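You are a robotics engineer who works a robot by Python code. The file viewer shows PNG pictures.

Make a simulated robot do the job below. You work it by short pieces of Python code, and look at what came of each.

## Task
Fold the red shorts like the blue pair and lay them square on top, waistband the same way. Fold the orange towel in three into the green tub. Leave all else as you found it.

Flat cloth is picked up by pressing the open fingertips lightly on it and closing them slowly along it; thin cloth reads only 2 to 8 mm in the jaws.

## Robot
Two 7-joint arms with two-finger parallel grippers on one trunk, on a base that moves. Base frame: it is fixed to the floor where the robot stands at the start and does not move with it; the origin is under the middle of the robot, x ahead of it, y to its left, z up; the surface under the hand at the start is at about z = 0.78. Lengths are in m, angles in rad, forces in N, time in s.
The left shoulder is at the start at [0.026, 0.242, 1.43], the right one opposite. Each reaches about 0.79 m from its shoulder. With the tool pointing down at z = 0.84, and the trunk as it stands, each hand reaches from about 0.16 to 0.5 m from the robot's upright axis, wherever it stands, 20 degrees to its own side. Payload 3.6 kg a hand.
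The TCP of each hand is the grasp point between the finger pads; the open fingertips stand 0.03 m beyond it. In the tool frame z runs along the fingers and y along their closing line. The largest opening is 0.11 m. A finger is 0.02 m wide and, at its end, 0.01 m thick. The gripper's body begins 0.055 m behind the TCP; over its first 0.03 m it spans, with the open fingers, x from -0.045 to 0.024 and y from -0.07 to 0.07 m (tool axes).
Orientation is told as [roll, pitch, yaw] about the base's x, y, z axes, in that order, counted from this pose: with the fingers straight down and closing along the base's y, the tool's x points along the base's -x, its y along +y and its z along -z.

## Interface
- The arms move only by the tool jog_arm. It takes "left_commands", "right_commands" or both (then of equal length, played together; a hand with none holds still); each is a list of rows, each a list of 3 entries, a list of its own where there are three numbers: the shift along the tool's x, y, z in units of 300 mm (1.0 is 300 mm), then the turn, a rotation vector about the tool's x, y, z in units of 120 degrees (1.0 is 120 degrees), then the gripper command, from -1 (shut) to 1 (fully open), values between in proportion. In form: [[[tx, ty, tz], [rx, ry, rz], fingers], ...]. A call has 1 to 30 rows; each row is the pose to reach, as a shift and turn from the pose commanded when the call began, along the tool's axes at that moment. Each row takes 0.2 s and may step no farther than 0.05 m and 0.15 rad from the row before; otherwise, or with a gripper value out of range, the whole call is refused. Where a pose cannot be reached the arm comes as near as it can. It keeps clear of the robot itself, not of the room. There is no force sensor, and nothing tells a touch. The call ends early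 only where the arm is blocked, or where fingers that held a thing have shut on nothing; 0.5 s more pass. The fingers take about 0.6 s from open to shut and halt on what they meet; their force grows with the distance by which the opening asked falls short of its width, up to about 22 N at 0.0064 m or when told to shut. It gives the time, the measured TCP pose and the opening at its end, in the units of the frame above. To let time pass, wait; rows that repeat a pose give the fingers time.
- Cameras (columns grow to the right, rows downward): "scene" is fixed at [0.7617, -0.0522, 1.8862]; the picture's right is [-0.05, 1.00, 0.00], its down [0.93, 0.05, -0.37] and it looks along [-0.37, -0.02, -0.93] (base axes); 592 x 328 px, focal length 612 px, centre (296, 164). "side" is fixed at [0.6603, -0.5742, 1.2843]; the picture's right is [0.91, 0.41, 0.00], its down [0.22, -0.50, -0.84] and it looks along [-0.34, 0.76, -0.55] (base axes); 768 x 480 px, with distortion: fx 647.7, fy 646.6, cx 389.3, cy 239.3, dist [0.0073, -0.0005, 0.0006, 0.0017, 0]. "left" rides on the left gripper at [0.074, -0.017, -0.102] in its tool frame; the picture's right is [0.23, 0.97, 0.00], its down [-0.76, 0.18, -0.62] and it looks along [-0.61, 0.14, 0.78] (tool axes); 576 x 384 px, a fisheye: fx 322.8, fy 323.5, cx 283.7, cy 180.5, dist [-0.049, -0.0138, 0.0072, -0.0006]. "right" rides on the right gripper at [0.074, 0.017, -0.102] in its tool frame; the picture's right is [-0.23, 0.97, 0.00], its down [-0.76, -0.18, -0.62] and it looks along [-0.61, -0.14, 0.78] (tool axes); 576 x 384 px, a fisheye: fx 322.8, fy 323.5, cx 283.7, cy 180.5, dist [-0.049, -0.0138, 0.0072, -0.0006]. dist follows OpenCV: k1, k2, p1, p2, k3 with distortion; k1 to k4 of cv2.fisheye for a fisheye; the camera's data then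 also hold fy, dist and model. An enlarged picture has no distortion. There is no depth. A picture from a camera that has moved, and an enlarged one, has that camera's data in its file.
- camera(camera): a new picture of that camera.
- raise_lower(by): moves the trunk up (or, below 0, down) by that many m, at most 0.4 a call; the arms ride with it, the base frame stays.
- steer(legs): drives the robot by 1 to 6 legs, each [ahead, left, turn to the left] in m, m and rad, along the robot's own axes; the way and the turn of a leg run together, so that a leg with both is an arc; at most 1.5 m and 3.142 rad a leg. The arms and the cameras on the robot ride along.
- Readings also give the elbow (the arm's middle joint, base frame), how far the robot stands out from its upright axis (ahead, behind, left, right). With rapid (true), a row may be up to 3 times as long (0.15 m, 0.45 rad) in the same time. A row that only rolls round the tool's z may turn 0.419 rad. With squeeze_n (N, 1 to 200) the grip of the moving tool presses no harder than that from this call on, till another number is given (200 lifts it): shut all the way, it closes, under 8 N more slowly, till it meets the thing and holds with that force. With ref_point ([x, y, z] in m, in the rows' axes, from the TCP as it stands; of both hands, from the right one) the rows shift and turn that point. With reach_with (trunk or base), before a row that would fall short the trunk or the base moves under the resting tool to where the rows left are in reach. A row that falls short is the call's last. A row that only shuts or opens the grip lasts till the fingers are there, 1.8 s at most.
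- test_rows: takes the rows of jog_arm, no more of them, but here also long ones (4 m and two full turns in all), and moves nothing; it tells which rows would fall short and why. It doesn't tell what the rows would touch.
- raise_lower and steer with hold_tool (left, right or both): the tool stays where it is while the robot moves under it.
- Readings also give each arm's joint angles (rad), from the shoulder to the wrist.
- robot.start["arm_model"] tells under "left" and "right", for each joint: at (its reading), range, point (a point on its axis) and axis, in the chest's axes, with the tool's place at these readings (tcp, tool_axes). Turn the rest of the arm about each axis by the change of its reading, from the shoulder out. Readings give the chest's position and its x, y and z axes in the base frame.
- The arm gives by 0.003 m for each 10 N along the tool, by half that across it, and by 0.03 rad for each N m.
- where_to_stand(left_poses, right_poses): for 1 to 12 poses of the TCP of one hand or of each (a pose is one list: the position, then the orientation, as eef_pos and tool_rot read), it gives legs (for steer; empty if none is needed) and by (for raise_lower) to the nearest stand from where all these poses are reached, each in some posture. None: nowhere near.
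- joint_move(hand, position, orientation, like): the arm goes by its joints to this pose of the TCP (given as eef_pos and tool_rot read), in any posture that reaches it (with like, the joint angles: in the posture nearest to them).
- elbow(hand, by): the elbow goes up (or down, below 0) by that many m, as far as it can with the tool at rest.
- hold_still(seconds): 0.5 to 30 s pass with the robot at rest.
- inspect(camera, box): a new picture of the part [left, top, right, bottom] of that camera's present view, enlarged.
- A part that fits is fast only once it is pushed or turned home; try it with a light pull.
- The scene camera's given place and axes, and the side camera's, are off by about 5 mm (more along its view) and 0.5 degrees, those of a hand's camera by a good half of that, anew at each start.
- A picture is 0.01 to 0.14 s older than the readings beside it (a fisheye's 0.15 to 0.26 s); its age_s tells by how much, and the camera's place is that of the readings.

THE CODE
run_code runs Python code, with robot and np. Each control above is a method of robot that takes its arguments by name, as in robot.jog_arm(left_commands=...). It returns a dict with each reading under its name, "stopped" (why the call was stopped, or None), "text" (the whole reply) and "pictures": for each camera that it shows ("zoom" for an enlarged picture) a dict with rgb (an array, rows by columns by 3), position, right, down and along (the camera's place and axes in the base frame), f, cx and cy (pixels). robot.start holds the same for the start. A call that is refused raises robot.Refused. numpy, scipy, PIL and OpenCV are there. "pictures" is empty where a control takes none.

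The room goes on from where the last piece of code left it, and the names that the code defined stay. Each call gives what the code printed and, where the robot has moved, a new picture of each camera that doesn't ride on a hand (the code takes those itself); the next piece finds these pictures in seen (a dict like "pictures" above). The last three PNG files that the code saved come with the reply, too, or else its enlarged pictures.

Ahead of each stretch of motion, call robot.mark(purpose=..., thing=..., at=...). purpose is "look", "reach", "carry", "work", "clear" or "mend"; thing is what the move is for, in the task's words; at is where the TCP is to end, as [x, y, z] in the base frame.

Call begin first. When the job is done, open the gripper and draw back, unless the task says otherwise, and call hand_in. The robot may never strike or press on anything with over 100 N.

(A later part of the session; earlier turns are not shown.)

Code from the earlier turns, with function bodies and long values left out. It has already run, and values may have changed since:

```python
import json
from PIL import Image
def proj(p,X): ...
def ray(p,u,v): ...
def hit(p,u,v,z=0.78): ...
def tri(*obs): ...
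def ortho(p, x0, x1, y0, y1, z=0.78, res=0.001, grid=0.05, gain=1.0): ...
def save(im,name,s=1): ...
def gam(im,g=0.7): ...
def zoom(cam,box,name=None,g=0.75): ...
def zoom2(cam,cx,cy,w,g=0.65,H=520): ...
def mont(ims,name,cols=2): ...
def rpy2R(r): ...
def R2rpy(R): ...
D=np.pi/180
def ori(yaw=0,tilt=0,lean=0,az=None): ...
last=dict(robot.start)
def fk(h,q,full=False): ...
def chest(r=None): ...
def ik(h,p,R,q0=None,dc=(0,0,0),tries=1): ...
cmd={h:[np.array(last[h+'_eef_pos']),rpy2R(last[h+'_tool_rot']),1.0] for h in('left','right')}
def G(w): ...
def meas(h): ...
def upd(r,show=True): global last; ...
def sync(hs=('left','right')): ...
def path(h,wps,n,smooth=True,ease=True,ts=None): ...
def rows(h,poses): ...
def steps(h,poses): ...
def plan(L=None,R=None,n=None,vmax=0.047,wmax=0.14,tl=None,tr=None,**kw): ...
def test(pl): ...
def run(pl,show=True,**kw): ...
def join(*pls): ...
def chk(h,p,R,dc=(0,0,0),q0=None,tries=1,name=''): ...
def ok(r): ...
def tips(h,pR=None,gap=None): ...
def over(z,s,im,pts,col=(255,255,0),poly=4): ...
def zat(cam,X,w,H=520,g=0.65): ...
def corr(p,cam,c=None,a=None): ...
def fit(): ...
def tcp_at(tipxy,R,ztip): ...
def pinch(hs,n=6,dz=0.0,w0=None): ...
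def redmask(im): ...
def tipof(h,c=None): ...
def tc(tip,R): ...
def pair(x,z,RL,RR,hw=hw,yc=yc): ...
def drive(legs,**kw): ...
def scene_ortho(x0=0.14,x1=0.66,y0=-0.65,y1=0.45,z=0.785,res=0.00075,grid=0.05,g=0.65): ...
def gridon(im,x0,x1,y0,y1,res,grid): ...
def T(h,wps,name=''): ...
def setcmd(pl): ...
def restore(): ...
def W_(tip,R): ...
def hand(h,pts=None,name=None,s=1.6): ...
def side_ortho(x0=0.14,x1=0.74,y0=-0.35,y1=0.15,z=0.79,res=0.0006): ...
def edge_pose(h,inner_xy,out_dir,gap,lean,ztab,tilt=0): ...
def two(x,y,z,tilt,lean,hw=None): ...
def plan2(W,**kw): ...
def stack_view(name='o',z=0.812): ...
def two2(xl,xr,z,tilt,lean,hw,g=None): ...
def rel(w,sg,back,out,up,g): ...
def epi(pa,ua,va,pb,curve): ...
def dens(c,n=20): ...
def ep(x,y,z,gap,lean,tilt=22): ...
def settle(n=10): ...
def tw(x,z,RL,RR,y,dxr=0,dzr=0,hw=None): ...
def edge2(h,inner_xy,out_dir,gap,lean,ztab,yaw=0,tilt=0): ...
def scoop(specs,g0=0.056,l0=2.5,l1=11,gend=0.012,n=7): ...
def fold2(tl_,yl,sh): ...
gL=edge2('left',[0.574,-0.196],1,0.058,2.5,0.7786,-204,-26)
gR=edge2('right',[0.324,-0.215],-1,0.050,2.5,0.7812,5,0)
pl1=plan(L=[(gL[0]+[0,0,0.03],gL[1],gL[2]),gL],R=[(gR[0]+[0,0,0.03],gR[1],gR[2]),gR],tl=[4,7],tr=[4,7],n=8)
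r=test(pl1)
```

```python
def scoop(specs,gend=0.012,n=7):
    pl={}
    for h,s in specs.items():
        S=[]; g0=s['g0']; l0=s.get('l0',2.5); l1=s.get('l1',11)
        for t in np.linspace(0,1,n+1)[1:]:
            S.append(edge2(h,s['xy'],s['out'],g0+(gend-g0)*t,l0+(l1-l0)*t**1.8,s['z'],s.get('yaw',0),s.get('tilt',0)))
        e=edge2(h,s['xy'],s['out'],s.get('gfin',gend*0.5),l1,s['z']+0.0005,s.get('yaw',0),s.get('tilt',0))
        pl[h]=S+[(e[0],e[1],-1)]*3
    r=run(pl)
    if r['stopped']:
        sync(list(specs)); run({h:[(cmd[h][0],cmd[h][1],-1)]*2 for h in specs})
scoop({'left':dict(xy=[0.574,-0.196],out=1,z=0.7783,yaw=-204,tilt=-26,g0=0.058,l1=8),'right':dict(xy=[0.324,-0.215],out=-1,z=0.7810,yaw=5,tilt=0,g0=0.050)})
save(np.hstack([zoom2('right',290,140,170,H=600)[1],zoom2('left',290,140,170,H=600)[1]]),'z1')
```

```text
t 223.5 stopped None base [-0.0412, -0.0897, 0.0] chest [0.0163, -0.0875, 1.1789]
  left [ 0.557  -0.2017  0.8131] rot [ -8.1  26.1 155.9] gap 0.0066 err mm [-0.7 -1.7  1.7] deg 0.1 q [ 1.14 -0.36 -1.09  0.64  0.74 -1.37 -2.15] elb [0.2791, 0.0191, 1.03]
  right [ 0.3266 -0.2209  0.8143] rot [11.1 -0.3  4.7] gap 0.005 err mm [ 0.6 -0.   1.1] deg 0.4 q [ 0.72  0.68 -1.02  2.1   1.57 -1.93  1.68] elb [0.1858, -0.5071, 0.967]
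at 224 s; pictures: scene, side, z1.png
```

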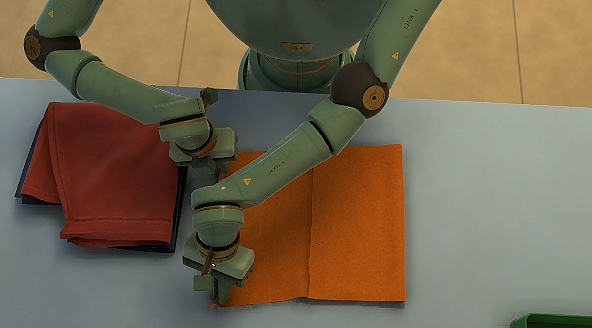

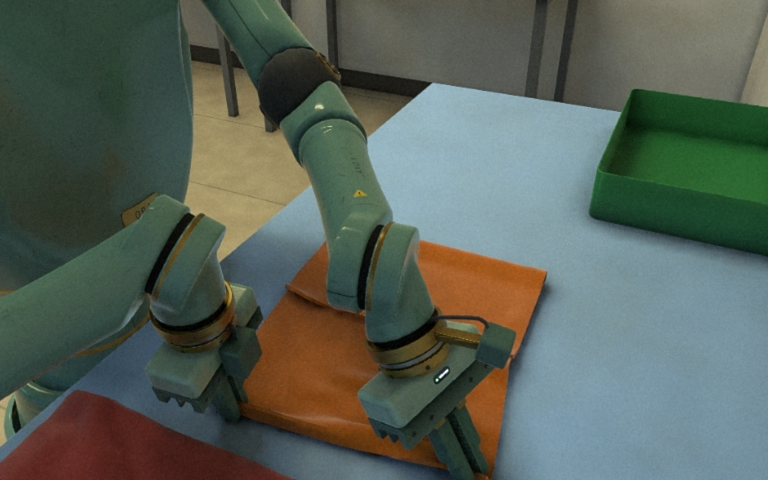

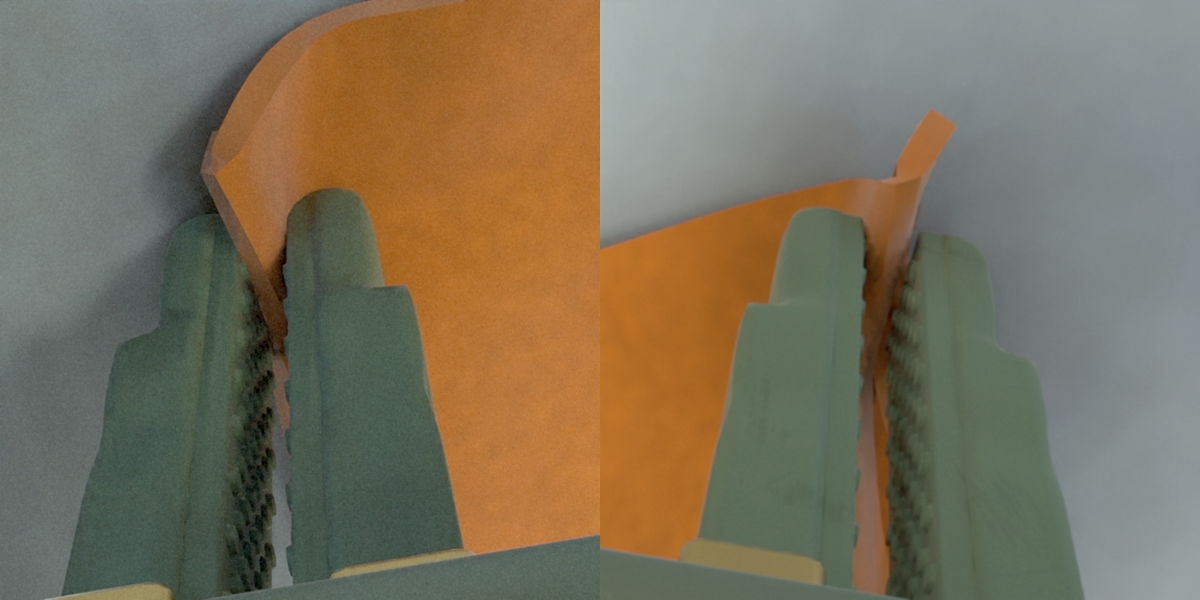

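```python
sync(); print(tipof('left'),tipof('right'))
Lw=[W_([0.562,-0.16,0.856],ori(-197,27,az=-18)),W_([0.553,-0.06,0.90],ori(-186,22,az=0)),W_([0.547,0.04,0.866],ori(-175,18,az=20)),W_([0.544,0.078,0.818],ori(-168,18,az=45))]
Rw=[W_([0.318,-0.18,0.86],ori(8,0,6)),W_([0.302,-0.07,0.908],ori(12,-3,3)),W_([0.291,0.042,0.868],ori(15,5,6)),W_([0.288,0.083,0.818],ori(15,8,6))]
pl=plan(L=Lw,R=Rw,tl=[1,2.2,3.4,4.3],tr=[1,2.2,3.4,4.3],vmax=0.036); r=test(pl)
robot.mark(purpose='work',thing='orange towel, fold the right third over',at=list(Lw[-1][0]))
if ok(r):
    run(pl); save(scene_ortho(y0=-0.2,y1=0.3,res=0.0006,z=0.79),'o')
    z,im,s=zoom2('side',420,290,360,H=700); save(im,'z1')
```

```text
[ 0.567  -0.2028  0.7935] [ 0.3264 -0.2167  0.7927]
18 rows: every row is in reach
t 227.5 stopped None base [-0.0412, -0.0897, 0.002] chest [0.0167, -0.0871, 1.1793]
  left [0.5382 0.0742 0.8358] rot [ -10.3   14.5 -169.6] gap 0.0064 err mm [-1.   1.  -3.1] deg 0.6 q [ 0.9   0.18 -0.7   1.36  1.09 -2.26 -1.55] elb [0.2622, 0.1918, 0.963]
  right [0.2874 0.079  0.8386] rot [ 5.7 -8.1 15.2] gap 0.0048 err mm [ 1.7 -1.  -1.1] deg 0.3 q [ 0.99 -0.22 -1.44  1.54  1.4  -2.06  2.02] elb [0.2591, -0.232, 0.98]
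at 228 s; pictures: scene, side, o.png, z1.png
```

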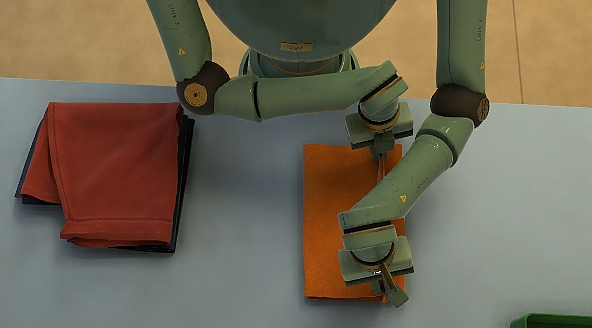

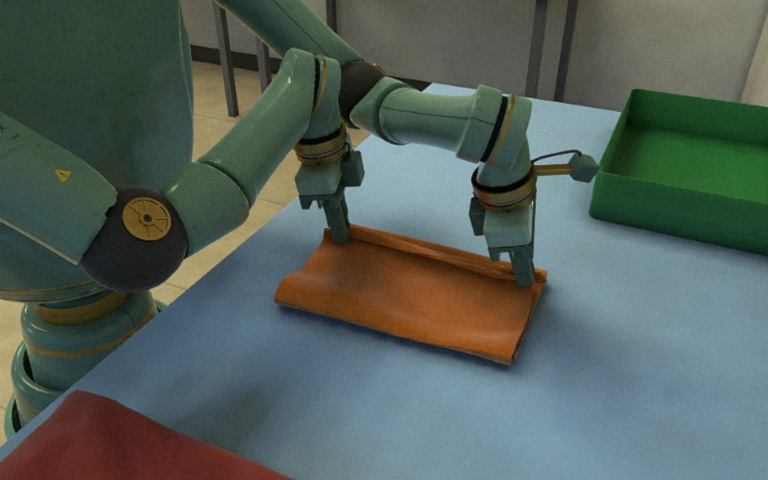

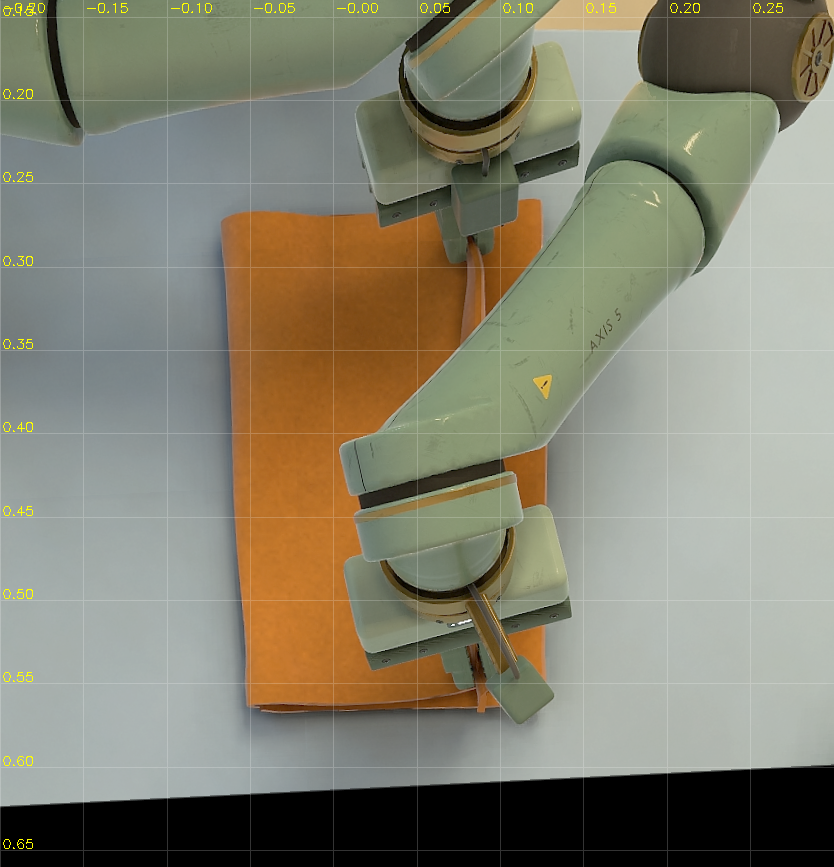

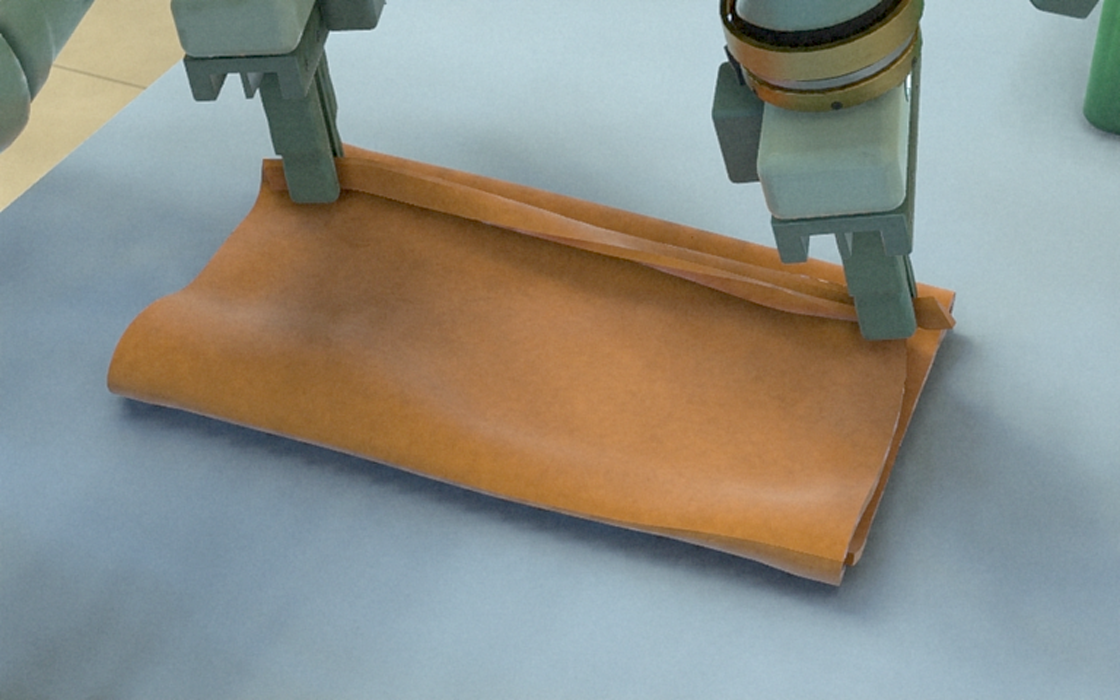

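```python
sync(); pL,RL,_=cmd['left']; pR,RR,_=cmd['right']
pl=plan(L=[(pL+[0,0.003,-0.003],RL,-1),(pL+[0,0.008,-0.003],RL,G(0.035)),(pL+[0,0.034,0.004],RL,G(0.045)),(pL+[0,0.042,0.04],ori(-174,12,az=10),G(0.056))],
        R=[(pR+[-0.001,0.012,-0.005],RR,-1),(pR+[-0.001,0.017,-0.005],RR,G(0.035)),(pR+[0,0.04,0.003],ori(17,10,6),G(0.045)),(pR+[0,0.04,0.04],ori(22,12,2),G(0.056))],tl=[2,5,8,10],tr=[2,5,8,10],n=10,ease=False)
r=test(pl)
robot.mark(purpose='clear',thing='orange towel, second fold',at=list(pl['left'][-1][0]))
if ok(r):
    run(pl); save(scene_ortho(y0=-0.2,y1=0.3,res=0.0006,z=0.79),'o')
    z,im,s=zoom2('side',420,290,360,H=700); save(im,'z1')
    save(np.hstack([hand('right',s=1.35),hand('left',s=1.35)]),'hands')
```

```text
10 rows: every row is in reach
t 230.5 stopped None base [-0.0412, -0.0897, 0.002] chest [0.0167, -0.0871, 1.1793]
  left [0.5397 0.1169 0.8772] rot [  -0.6   12.7 -173.8] gap 0.0557 err mm [1.5 0.7 1.4] deg 0.8 q [ 0.91  0.35 -0.6   1.51  1.35 -2.25 -1.69] elb [0.258, 0.246, 0.9751]
  right [0.2841 0.1194 0.8785] rot [  2.5 -11.6  22.1] gap 0.0557 err mm [-3.3  0.4 -0.1] deg 0.7 q [ 1.07 -0.38 -1.43  1.44  1.45 -2.14  1.99] elb [0.258, -0.187, 1.009]
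at 231 s; pictures: scene, side, o.png, z1.png, hands.png
```

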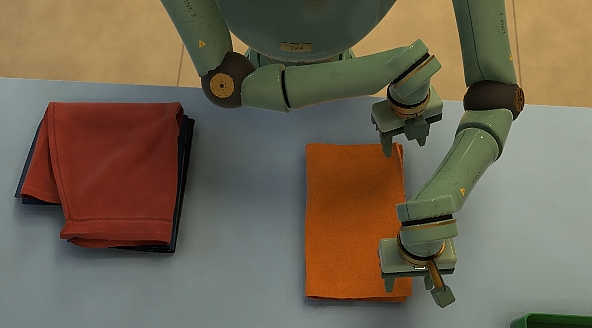

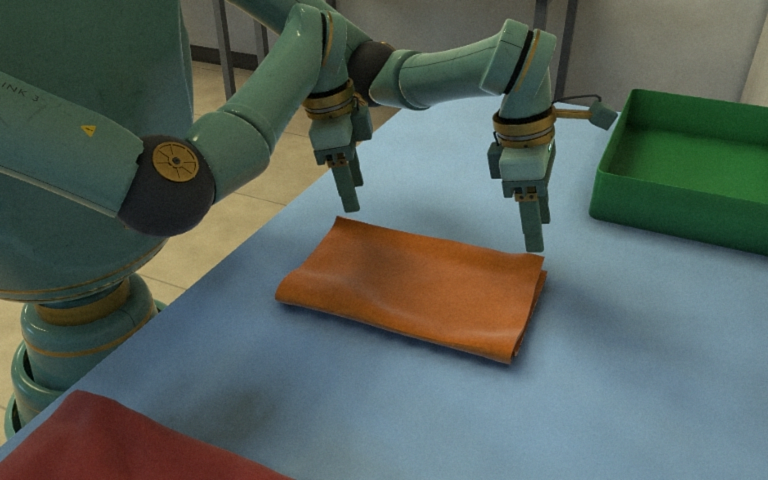

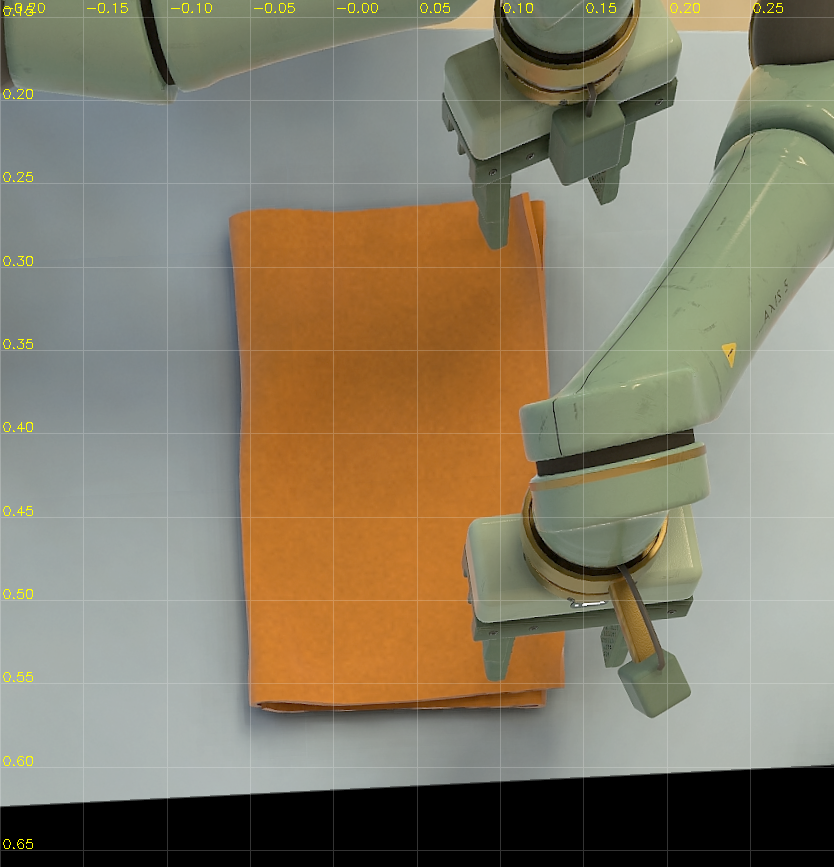

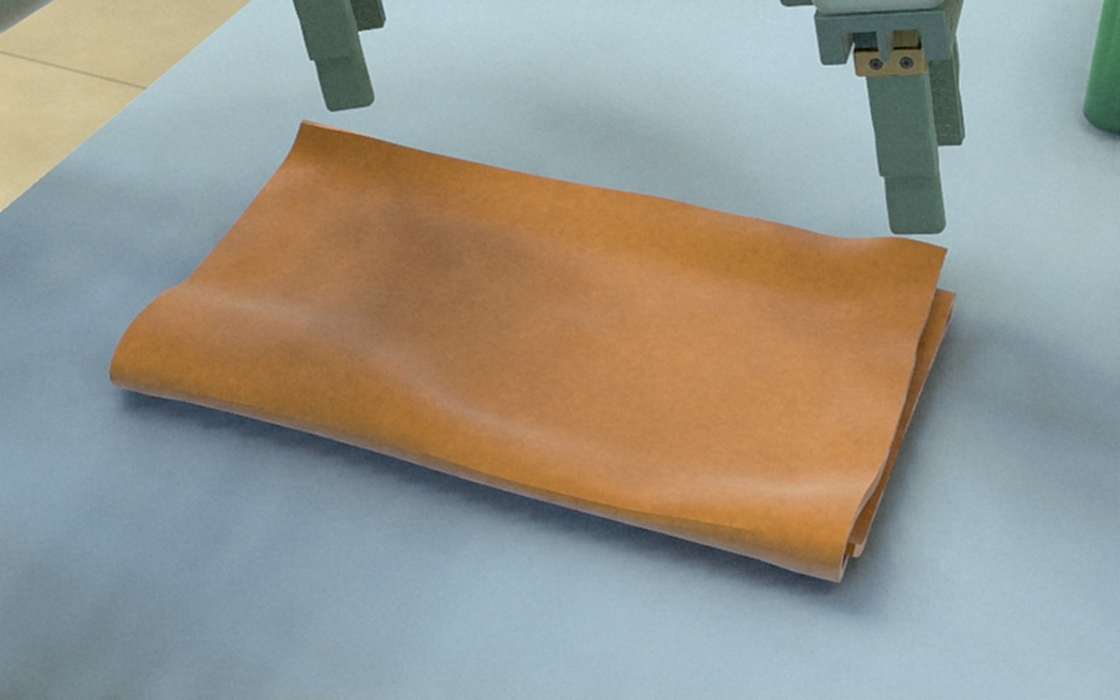

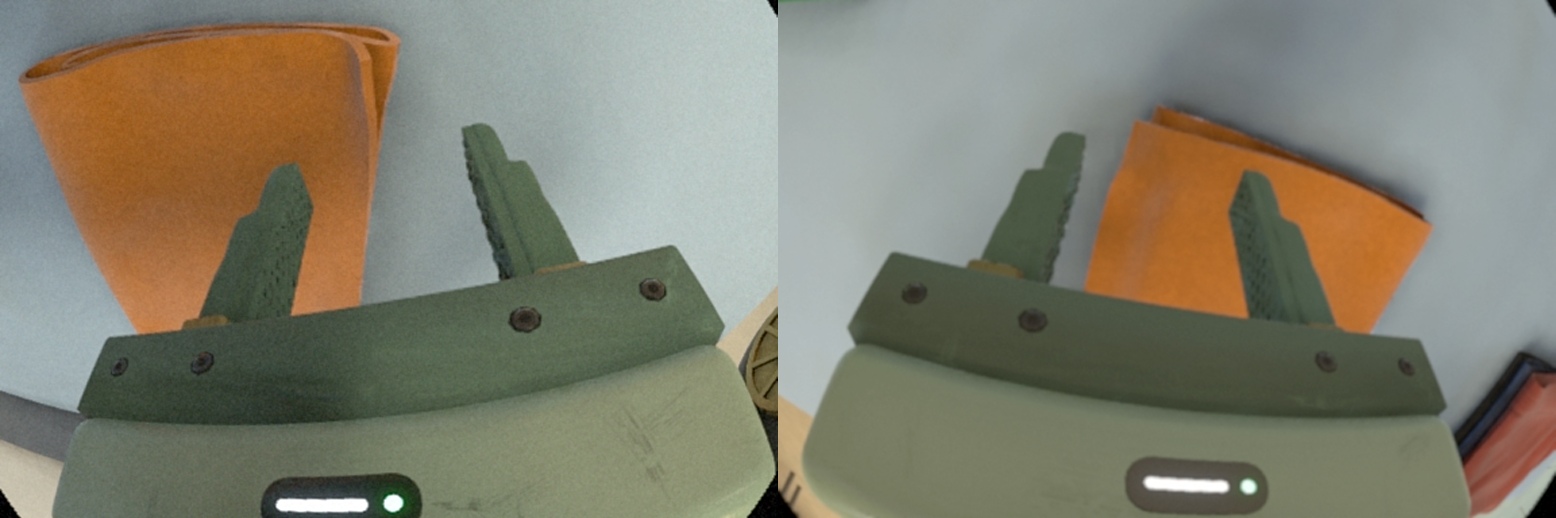

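```python
sync()
zt,a,s_t=zoom2('side',670,170,230,H=700); zc,b,s_c=zoom2('scene',545,305,100,H=330)
save(a,'z1'); save(b,'z2')
import glob; print(sorted(glob.glob('pics/*'))[:30])
```

```text
['pics/000_left.json', 'pics/000_left.png', 'pics/000_right.json', 'pics/000_right.png', 'pics/000_scene.json', 'pics/000_scene.png', 'pics/000_side.json', 'pics/000_side.png', 'pics/001_scene.json', 'pics/001_scene.png', 'pics/001_side.json', 'pics/001_side.png', 'pics/002_left.json', 'pics/002_left.png', 'pics/003_right.json', 'pics/003_right.png', 'pics/004_scene.json', 'pics/004_scene.png', 'pics/005_zoom.json', 'pics/005_zoom.png', 'pics/006_zoom.json', 'pics/006_zoom.png', 'pics/007_zoom.json', 'pics/007_zoom.png', 'pics/008_zoom.json', 'pics/008_zoom.png', 'pics/009_zoom.json', 'pics/009_zoom.png', 'pics/010_zoom.json', 'pics/010_zoom.png']
at 231 s; pictures: z1.png, z2.png
```

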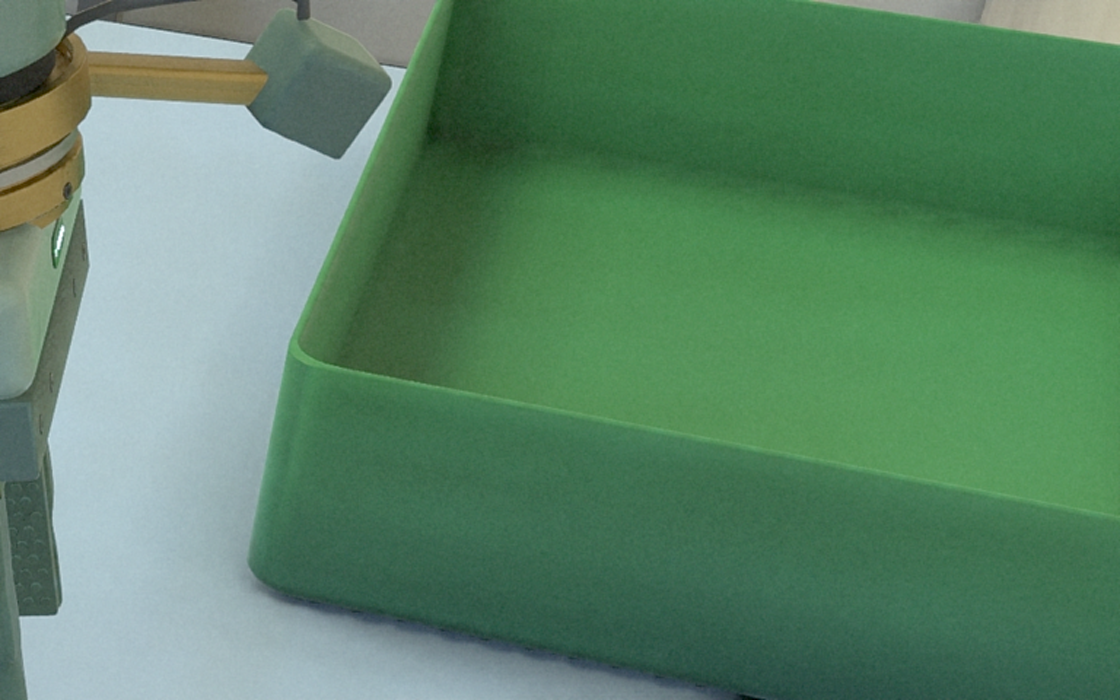

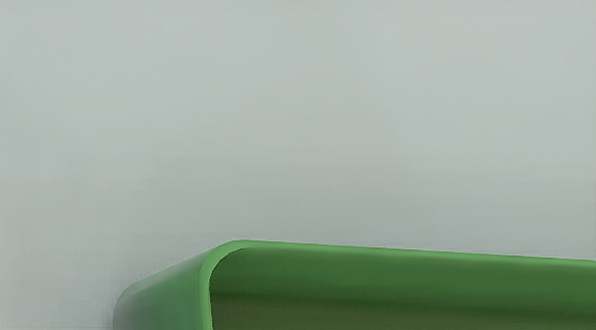

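```python
A_,B_=corr(zc,'scene'),corr(zt,'side')
rim,e=tri((A_,212/s_c,250/s_c),(B_,292/s_t,352/s_t)); print('rim corner',rim,e)
print('foot',hit(B_,255/s_t,580/s_t,0.781),hit(B_,745/s_t,697/s_t,0.781))
ps=corr(robot.start['pictures']['side'],'side')
print('rim far-left',hit(ps,634,90,rim[2]),hit(ps,767,107,rim[2]),hit(ps,767,197,rim[2]))
def loadpic(f):
    j=json.load(open(f)); j={k:(np.array(v) if isinstance(v,list) else v) for k,v in j.items()}; j['rgb']=np.array(Image.open(f[:-5]+'.png').convert('RGB')); return j
fs=sorted(glob.glob('pics/*_right.json')+glob.glob('pics/*_left.json'))
print(json.load(open(fs[0])))
good=[]
for f in fs:
    p=loadpic(f); r_=p['rgb'].astype(float); m=(r_[...,1]>1.7*r_[...,0])&(r_[...,1]>1.7*r_[...,2])&(r_[...,1]>45)
    good.append((m.sum(),f))
print(sorted(good)[::-1][:10])
```

```text
rim corner [0.5845 0.3132 0.8573] [0.0012, 0.0012]
foot [0.5857 0.3107 0.781 ] [0.7264 0.3031 0.781 ]
rim far-left [0.5888 0.6697 0.8573] [0.8088 0.6768 0.8573] [0.8011 0.3259 0.8573]
{'position': [0.3245, 0.0794, 1.0526], 'right': [-0.221, 0.9753, -0.0075], 'down': [0.7651, 0.1781, 0.6188], 'along': [0.6048, 0.131, -0.7855], 'f': 322.8, 'cx': 283.7, 'cy': 180.5, 'fy': 323.5, 'dist': [-0.049, -0.0138, 0.0072, -0.0006], 'model': 'fisheye', 'age_s': 0.203}
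[(np.int64(6269), 'pics/043_left.json'), (np.int64(4770), 'pics/256_left.json'), (np.int64(3788), 'pics/002_left.json'), (np.int64(3777), 'pics/000_left.json'), (np.int64(3273), 'pics/061_left.json'), (np.int64(3173), 'pics/055_left.json'), (np.int64(2788), 'pics/239_left.json'), (np.int64(2764), 'pics/379_left.json'), (np.int64(1886), 'pics/361_right.json'), (np.int64(1681), 'pics/274_right.json')]
at 231 s; pictures: none, as the robot has not moved
```

```python
ims=[]
for f,c in(('pics/043_left.json','left'),('pics/256_left.json','left'),('pics/379_left.json','left'),('pics/361_right.json','right')):
    p=corr(loadpic(f),c); ims.append(gridon(gam(ortho(p,0.5,1.0,0.2,0.8,0.857,0.001,None)),0.5,1.0,0.2,0.8,0.001,0.05))
mont(ims,'o')
```

```text
at 231 s; pictures: o.png
```

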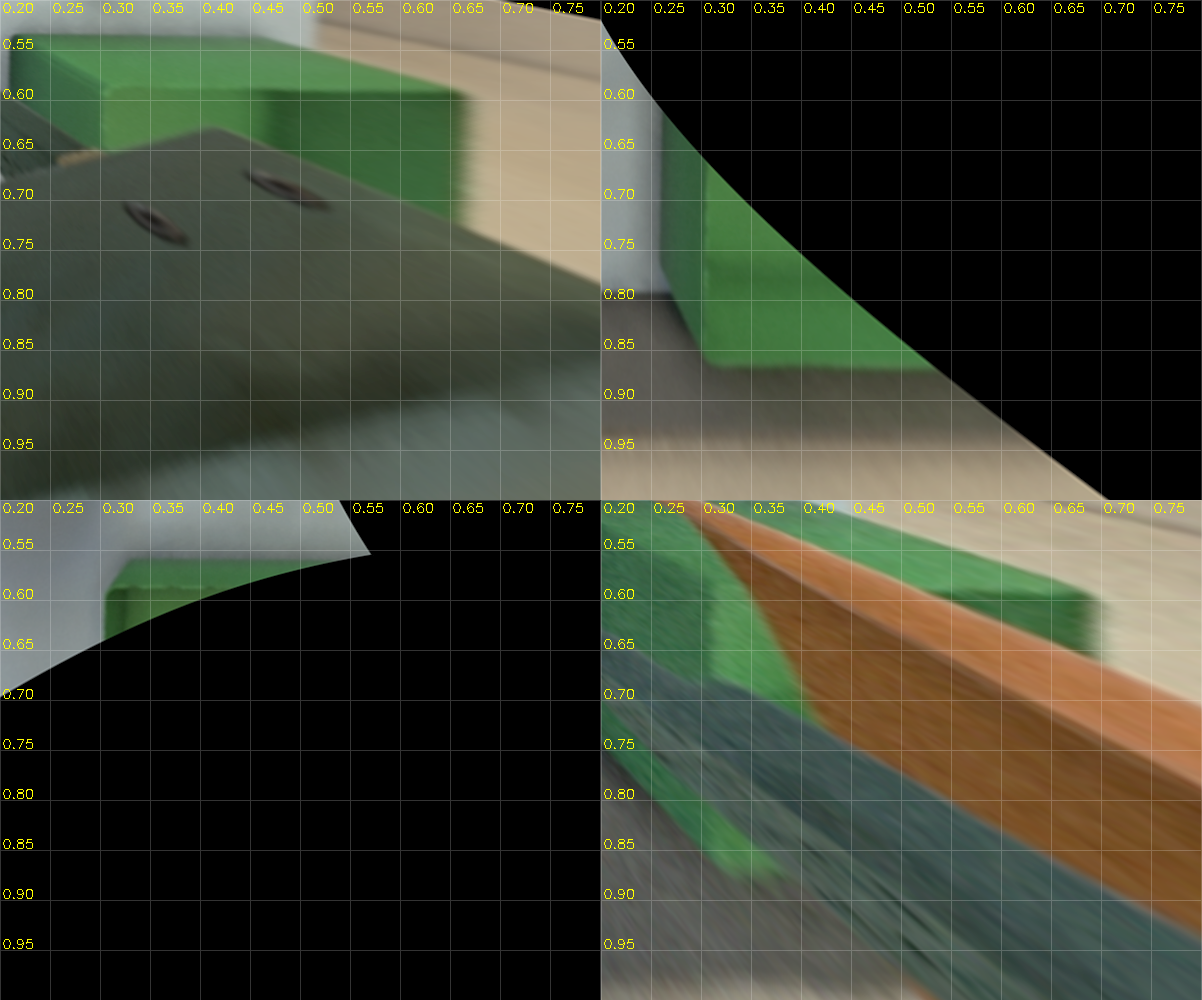

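```python
robot.mark(purpose='reach',thing='orange towel, folded, both ends of its left side',at=[0.533,0.115,0.815])
drive([[0.0,0.11,0]],hold_tool='both'); sync()
gL=edge2('left',[0.532,0.085],-1,0.060,6.5,0.7786,-180,-5); gR=edge2('right',[0.296,0.085],1,0.060,6.5,0.781,3,3)
pl1=plan(L=[(gL[0]+[0,0.002,0.03],gL[1],gL[2]),gL],R=[(gR[0]+[0,0.002,0.03],gR[1],gR[2]),gR],tl=[4,7],tr=[4,7],n=7); print(steps('right',pl1['right'])); r=test(pl1)
if ok(r):
    run(pl1); save(np.hstack([hand('right',s=1.35),hand('left',s=1.35)]),'hands')
```

```text
t 233.5 stopped None base [-0.0419, 0.0223, 0.003] chest [0.017, 0.0223, 1.179]
  left [0.5391 0.1168 0.8762] rot [  -0.7   12.7 -173.8] gap 0.0557 err mm [-0.6 -0.1 -1. ] deg 0.1 q [ 0.98  0.13 -0.73  1.39  1.27 -2.25 -1.53] elb [0.281, 0.284, 0.981]
  right [0.2839 0.1183 0.8781] rot [  2.4 -11.6  22.2] gap 0.0557 err mm [-0.2 -1.1 -0.4] deg 0.1 q [ 1.08 -0.03 -1.44  1.89  1.6  -2.26  2.15] elb [0.2867, -0.1821, 0.9931]
[]
(np.float64(0.01185230754619074), 0.12528959816647406)
7 rows: every row is in reach
t 235.3 stopped None base [-0.0419, 0.0222, 0.003] chest [0.0165, 0.0221, 1.1792]
  left [0.5278 0.1153 0.815 ] rot [   6.7    5.2 -179.9] gap 0.0586 err mm [-0.2 -0.3  1.4] deg 0.3 q [ 0.92  0.14 -0.7   1.25  1.28 -2.02 -1.86] elb [0.2672, 0.2891, 0.9661]
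  right [0.2942 0.1219 0.8182] rot [-6.8 -2.9  2.9] gap 0.0584 err mm [0.1 1.  2.5] deg 0.4 q [ 1.07 -0.15 -1.52  1.54  1.68 -2.26  2.39] elb [0.2789, -0.1461, 0.993]
at 235 s; pictures: scene, side, hands.png
```

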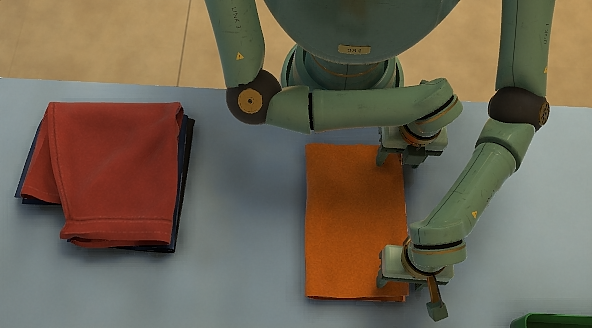

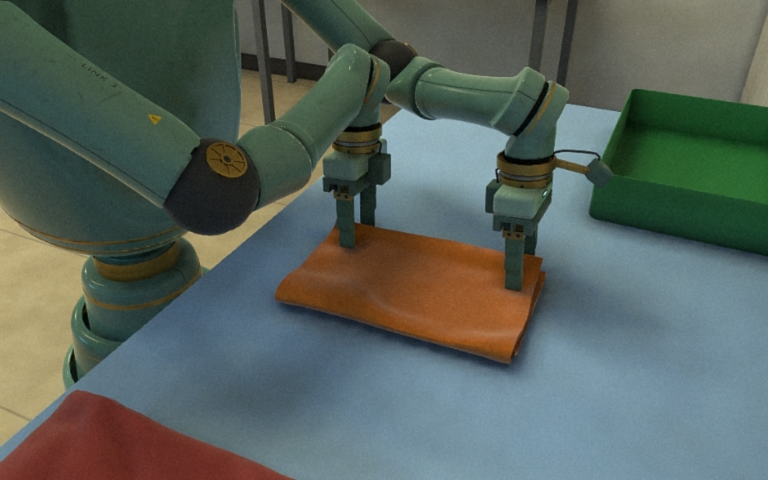

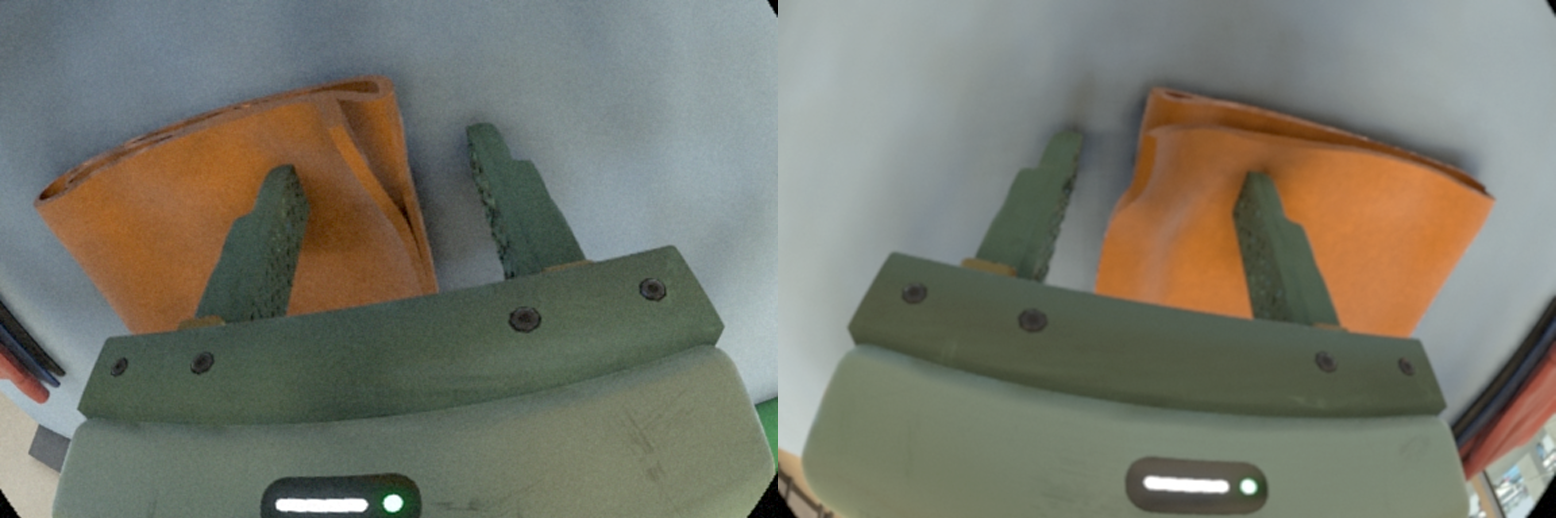

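```python
scoop({'left':dict(xy=[0.532,0.085],out=-1,z=0.7786,yaw=-180,tilt=-5,g0=0.060,l0=6.5,l1=16,gfin=0.012),'right':dict(xy=[0.296,0.085],out=1,z=0.7816,yaw=3,tilt=3,g0=0.060,l0=6.5,l1=16,gfin=0.012)},gend=0.017,n=8)
save(np.hstack([zoom2('right',290,130,190,H=650)[1],zoom2('left',290,130,190,H=650)[1]]),'z1')
```

```text
t 237.6 stopped None base [-0.0419, 0.0222, 0.003] chest [0.0159, 0.0219, 1.1791]
  left [0.5277 0.0964 0.8157] rot [ 16.    5.  179.7] gap 0.0074 err mm [-0.3  0.   2.9] deg 0.3 q [ 0.89  0.14 -0.65  1.25  1.32 -1.9  -1.96] elb [0.2621, 0.2901, 0.9601]
  right [0.2959 0.1022 0.8197] rot [-16.   -3.2   3. ] gap 0.008 err mm [0.8 0.5 4.1] deg 0.2 q [ 1.17 -0.18 -1.62  1.49  1.87 -2.37  2.52] elb [0.291, -0.1351, 1.015]
at 238 s; pictures: scene, side, z1.png
```

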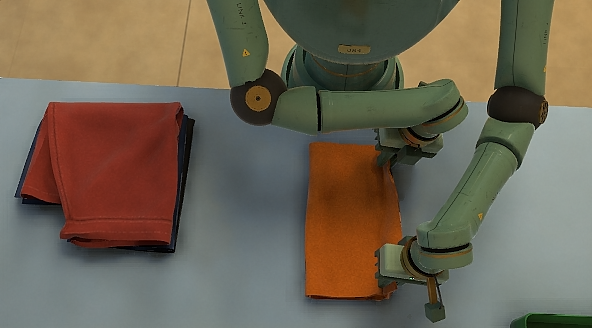

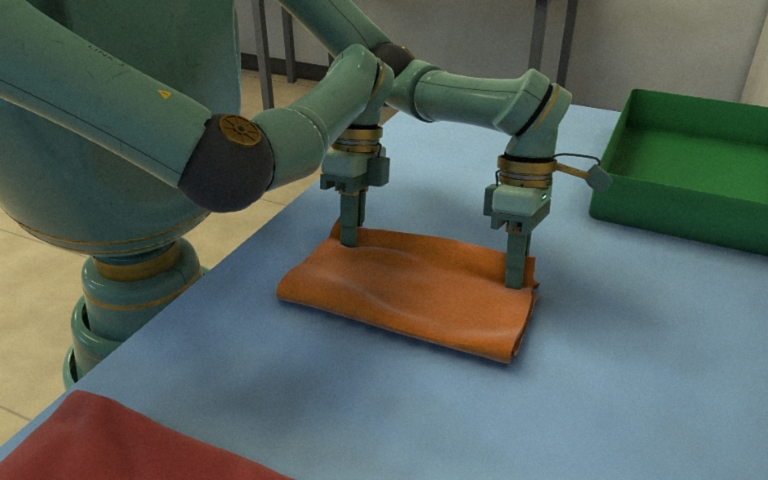

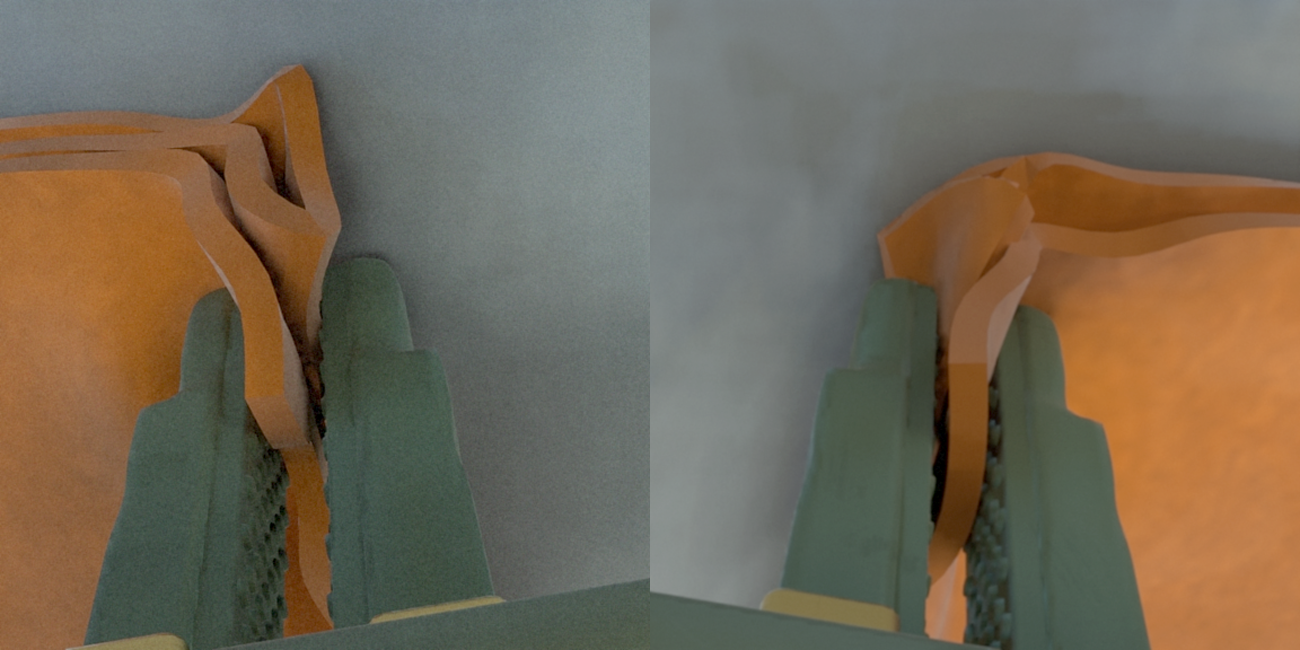

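```python
sync(); tL,tR=tipof('left'),tipof('right'); print(tL,tR)
hwP=np.linalg.norm((tL-tR)[:2])/2; m0=(tL+tR)/2
def pk(mid,phi,lean,g=None,hw=None):
    """phi=0: held side toward +y (as picked); 90: held side toward the robot. lean: fingers point away from the held side"""
    hw=hw or hwP; d=np.array([np.cos(phi*D),np.sin(phi*D),0])*hw
    RL=ori(-180+phi,lean,az=phi-90); RR=ori(phi,lean,az=phi-90)
    return (tc(np.array(mid)+d,RL),RL,g),(tc(np.array(mid)-d,RR),RR,g)
by=last['robot x, y, heading'][1]
robot.mark(purpose='carry',thing='orange towel, folded, into the green tub',at=[0.665,0.61,0.835])
W=[pk([m0[0],m0[1]-0.02,0.86],0,16),pk([m0[0]+0.01,0.04,0.96],12,20),pk([0.48,by+0.01,1.03],50,30),pk([0.57,by,1.07],90,45)]
pl=plan2(W,ts=[3,7,13,20],vmax=0.035,wmax=0.13); r=test(pl)
if ok(r):
    run(pl); z,im,s=zat('side',[0.57,by,0.98],420,H=700); save(im,'z1')
```

```text
[0.5295 0.0903 0.7946] [0.2974 0.0962 0.7986]
24 rows: every row is in reach
t 242.9 stopped None base [-0.0419, 0.0222, 0.003] chest [0.0174, 0.0216, 1.1784]
  left [0.5538 0.1368 1.0832] rot [ 45.2  -0.2 -90. ] gap 0.0072 err mm [-0.6 -1.5 -2.4] deg 0.3 q [ 1.15  0.26 -0.68  1.87  1.22 -2.35  0.06] elb [0.3058, 0.324, 1.0271]
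  right [ 0.5543 -0.0938  1.0814] rot [-44.8   0.   90.3] gap 0.0074 err mm [-0.1  0.1 -4.2] deg 0.4 q [ 1.47  0.5  -1.12  1.86  1.36 -2.01  0.21] elb [0.317, -0.3459, 1.1159]
at 245 s; pictures: scene, side, z1.png
```

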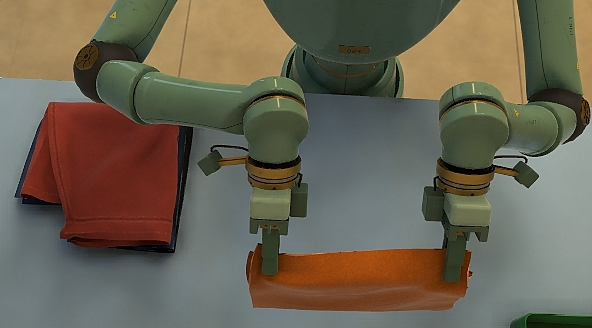

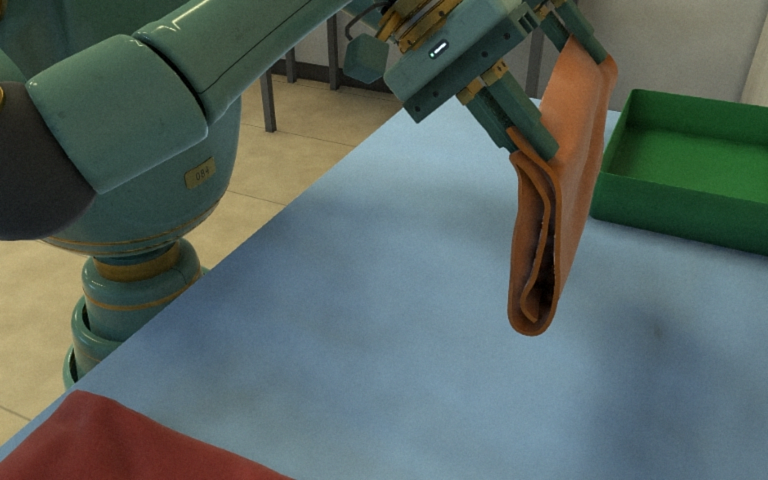

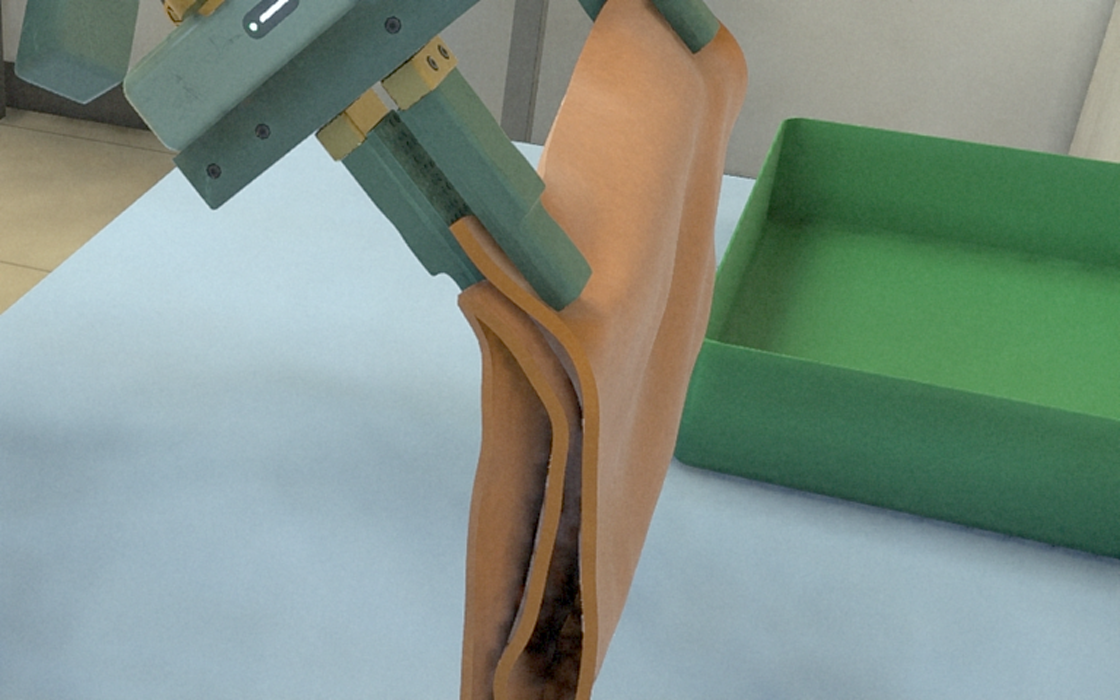

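```python
ps=corr(robot.camera(camera='side')['pictures']['side'],'side'); d=ray(ps,530,336); o=ps['position']; print('bottom',o+d*(-0.127-o[1])/d[1])
sync(); mid=(tipof('left')+tipof('right'))/2; print(mid)
drive([[0.055,0.489-mid[1],-0.003]]); sync(); mid=(tipof('left')+tipof('right'))/2; print(mid,tipof('left')-tipof('right'))
hwP=np.linalg.norm(tipof('left')-tipof('right'))/2
yt=0.489
W=[pk([0.74,yt,1.075],90,55),pk([0.80,yt,1.02],90,56),pk([0.808,yt,0.965],90,54),pk([0.765,yt,0.94],90,45),pk([0.70,yt,0.885],90,26),pk([0.665,yt,0.835],90,14)]
pl=plan2(W,vmax=0.03); r=test(pl)
save(np.hstack([hand('right',s=1.35),hand('left',s=1.35)]),'hands')
```

```text
bottom [ 0.5919 -0.127   0.902 ]
[0.5696 0.0215 1.0667]
t 248.3 stopped None base [0.018, 0.4907, -0.013] chest [0.0739, 0.4893, 1.1783]
  left [0.6119 0.6005 1.0834] rot [ 45.1  -0.3 -90.2] gap 0.0072 err mm [0. 0. 0.] deg 0.0 q [ 1.15  0.25 -0.68  1.87  1.22 -2.36  0.06] elb [0.3648, 0.7891, 1.0271]
  right [0.6102 0.3697 1.0812] rot [-44.8  -0.1  89.9] gap 0.0074 err mm [0. 0. 0.] deg 0.0 q [ 1.47  0.5  -1.12  1.86  1.36 -2.01  0.21] elb [0.3709, 0.1199, 1.1159]
[]
[0.6266 0.485  1.0667] [0.0018 0.2307 0.0023]
22 rows: every row is in reach
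at 249 s; pictures: scene, side, hands.png
```

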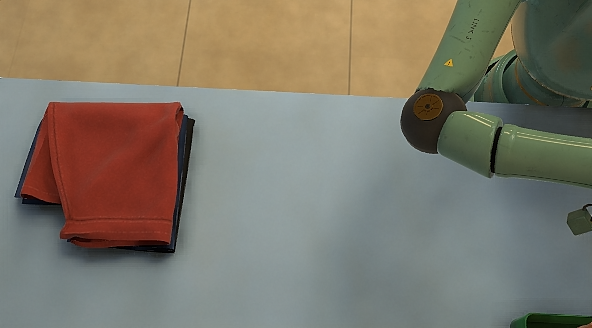

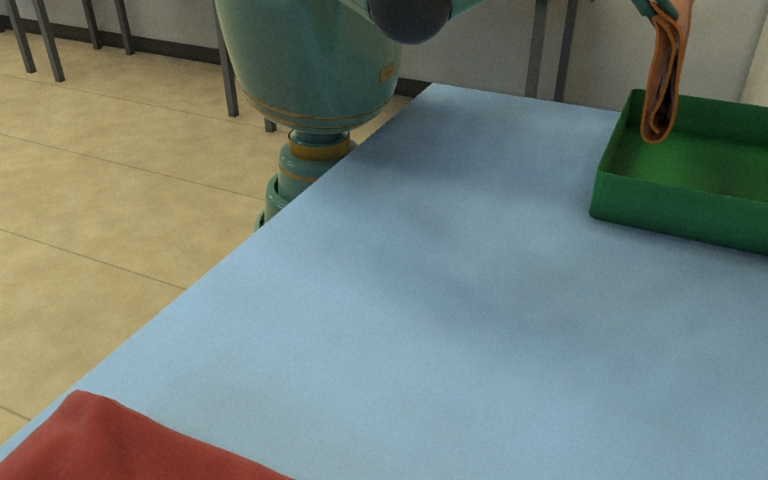

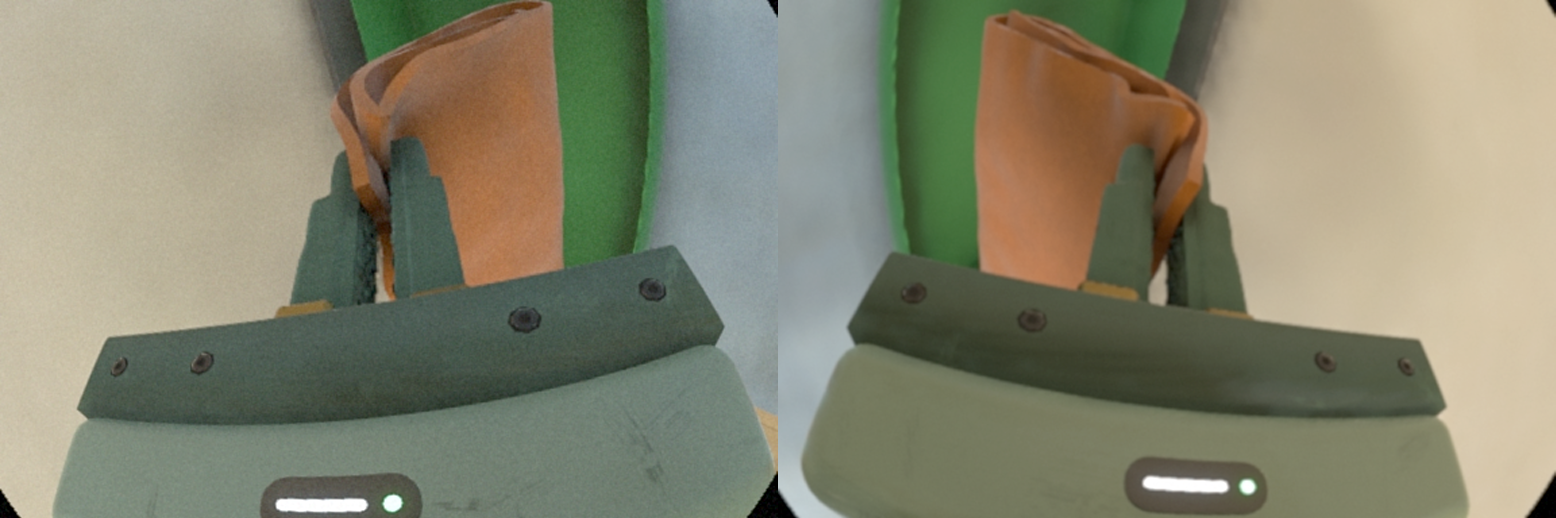

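```python
W=[pk([0.735,yt,1.068],90,53),pk([0.793,yt,1.012],90,55),pk([0.80,yt,0.957],90,53),pk([0.758,yt,0.934],90,44),pk([0.70,yt,0.886],90,26),pk([0.666,yt,0.842],90,15)]
pl=plan2(W,vmax=0.026); r=test(pl)
if ok(r):
    run(pl); save(np.hstack([hand('right',s=1.35),hand('left',s=1.35)]),'hands')
    z,im,s=zoom2('side',670,130,280,H=700); save(im,'z1')
```

```text
24 rows: every row is in reach
t 254.1 stopped None base [0.018, 0.4905, -0.013] chest [0.074, 0.4894, 1.1779]
  left [0.6599 0.6037 0.8639] rot [ 15.4  -0.3 -90. ] gap 0.007 err mm [-0.4 -0.6  0.6] deg 0.5 q [ 1.11  0.14 -0.77  1.09  1.14 -1.88 -0.38] elb [0.3621, 0.7512, 1.011]
  right [0.6601 0.3745 0.864 ] rot [-15.1  -0.1  90.4] gap 0.007 err mm [-0.2  0.8  0.7] deg 0.4 q [ 1.28  0.22 -1.15  1.04  1.38 -1.68 -0.34] elb [0.3759, 0.2039, 1.0529]
at 254 s; pictures: scene, side, hands.png, z1.png
```

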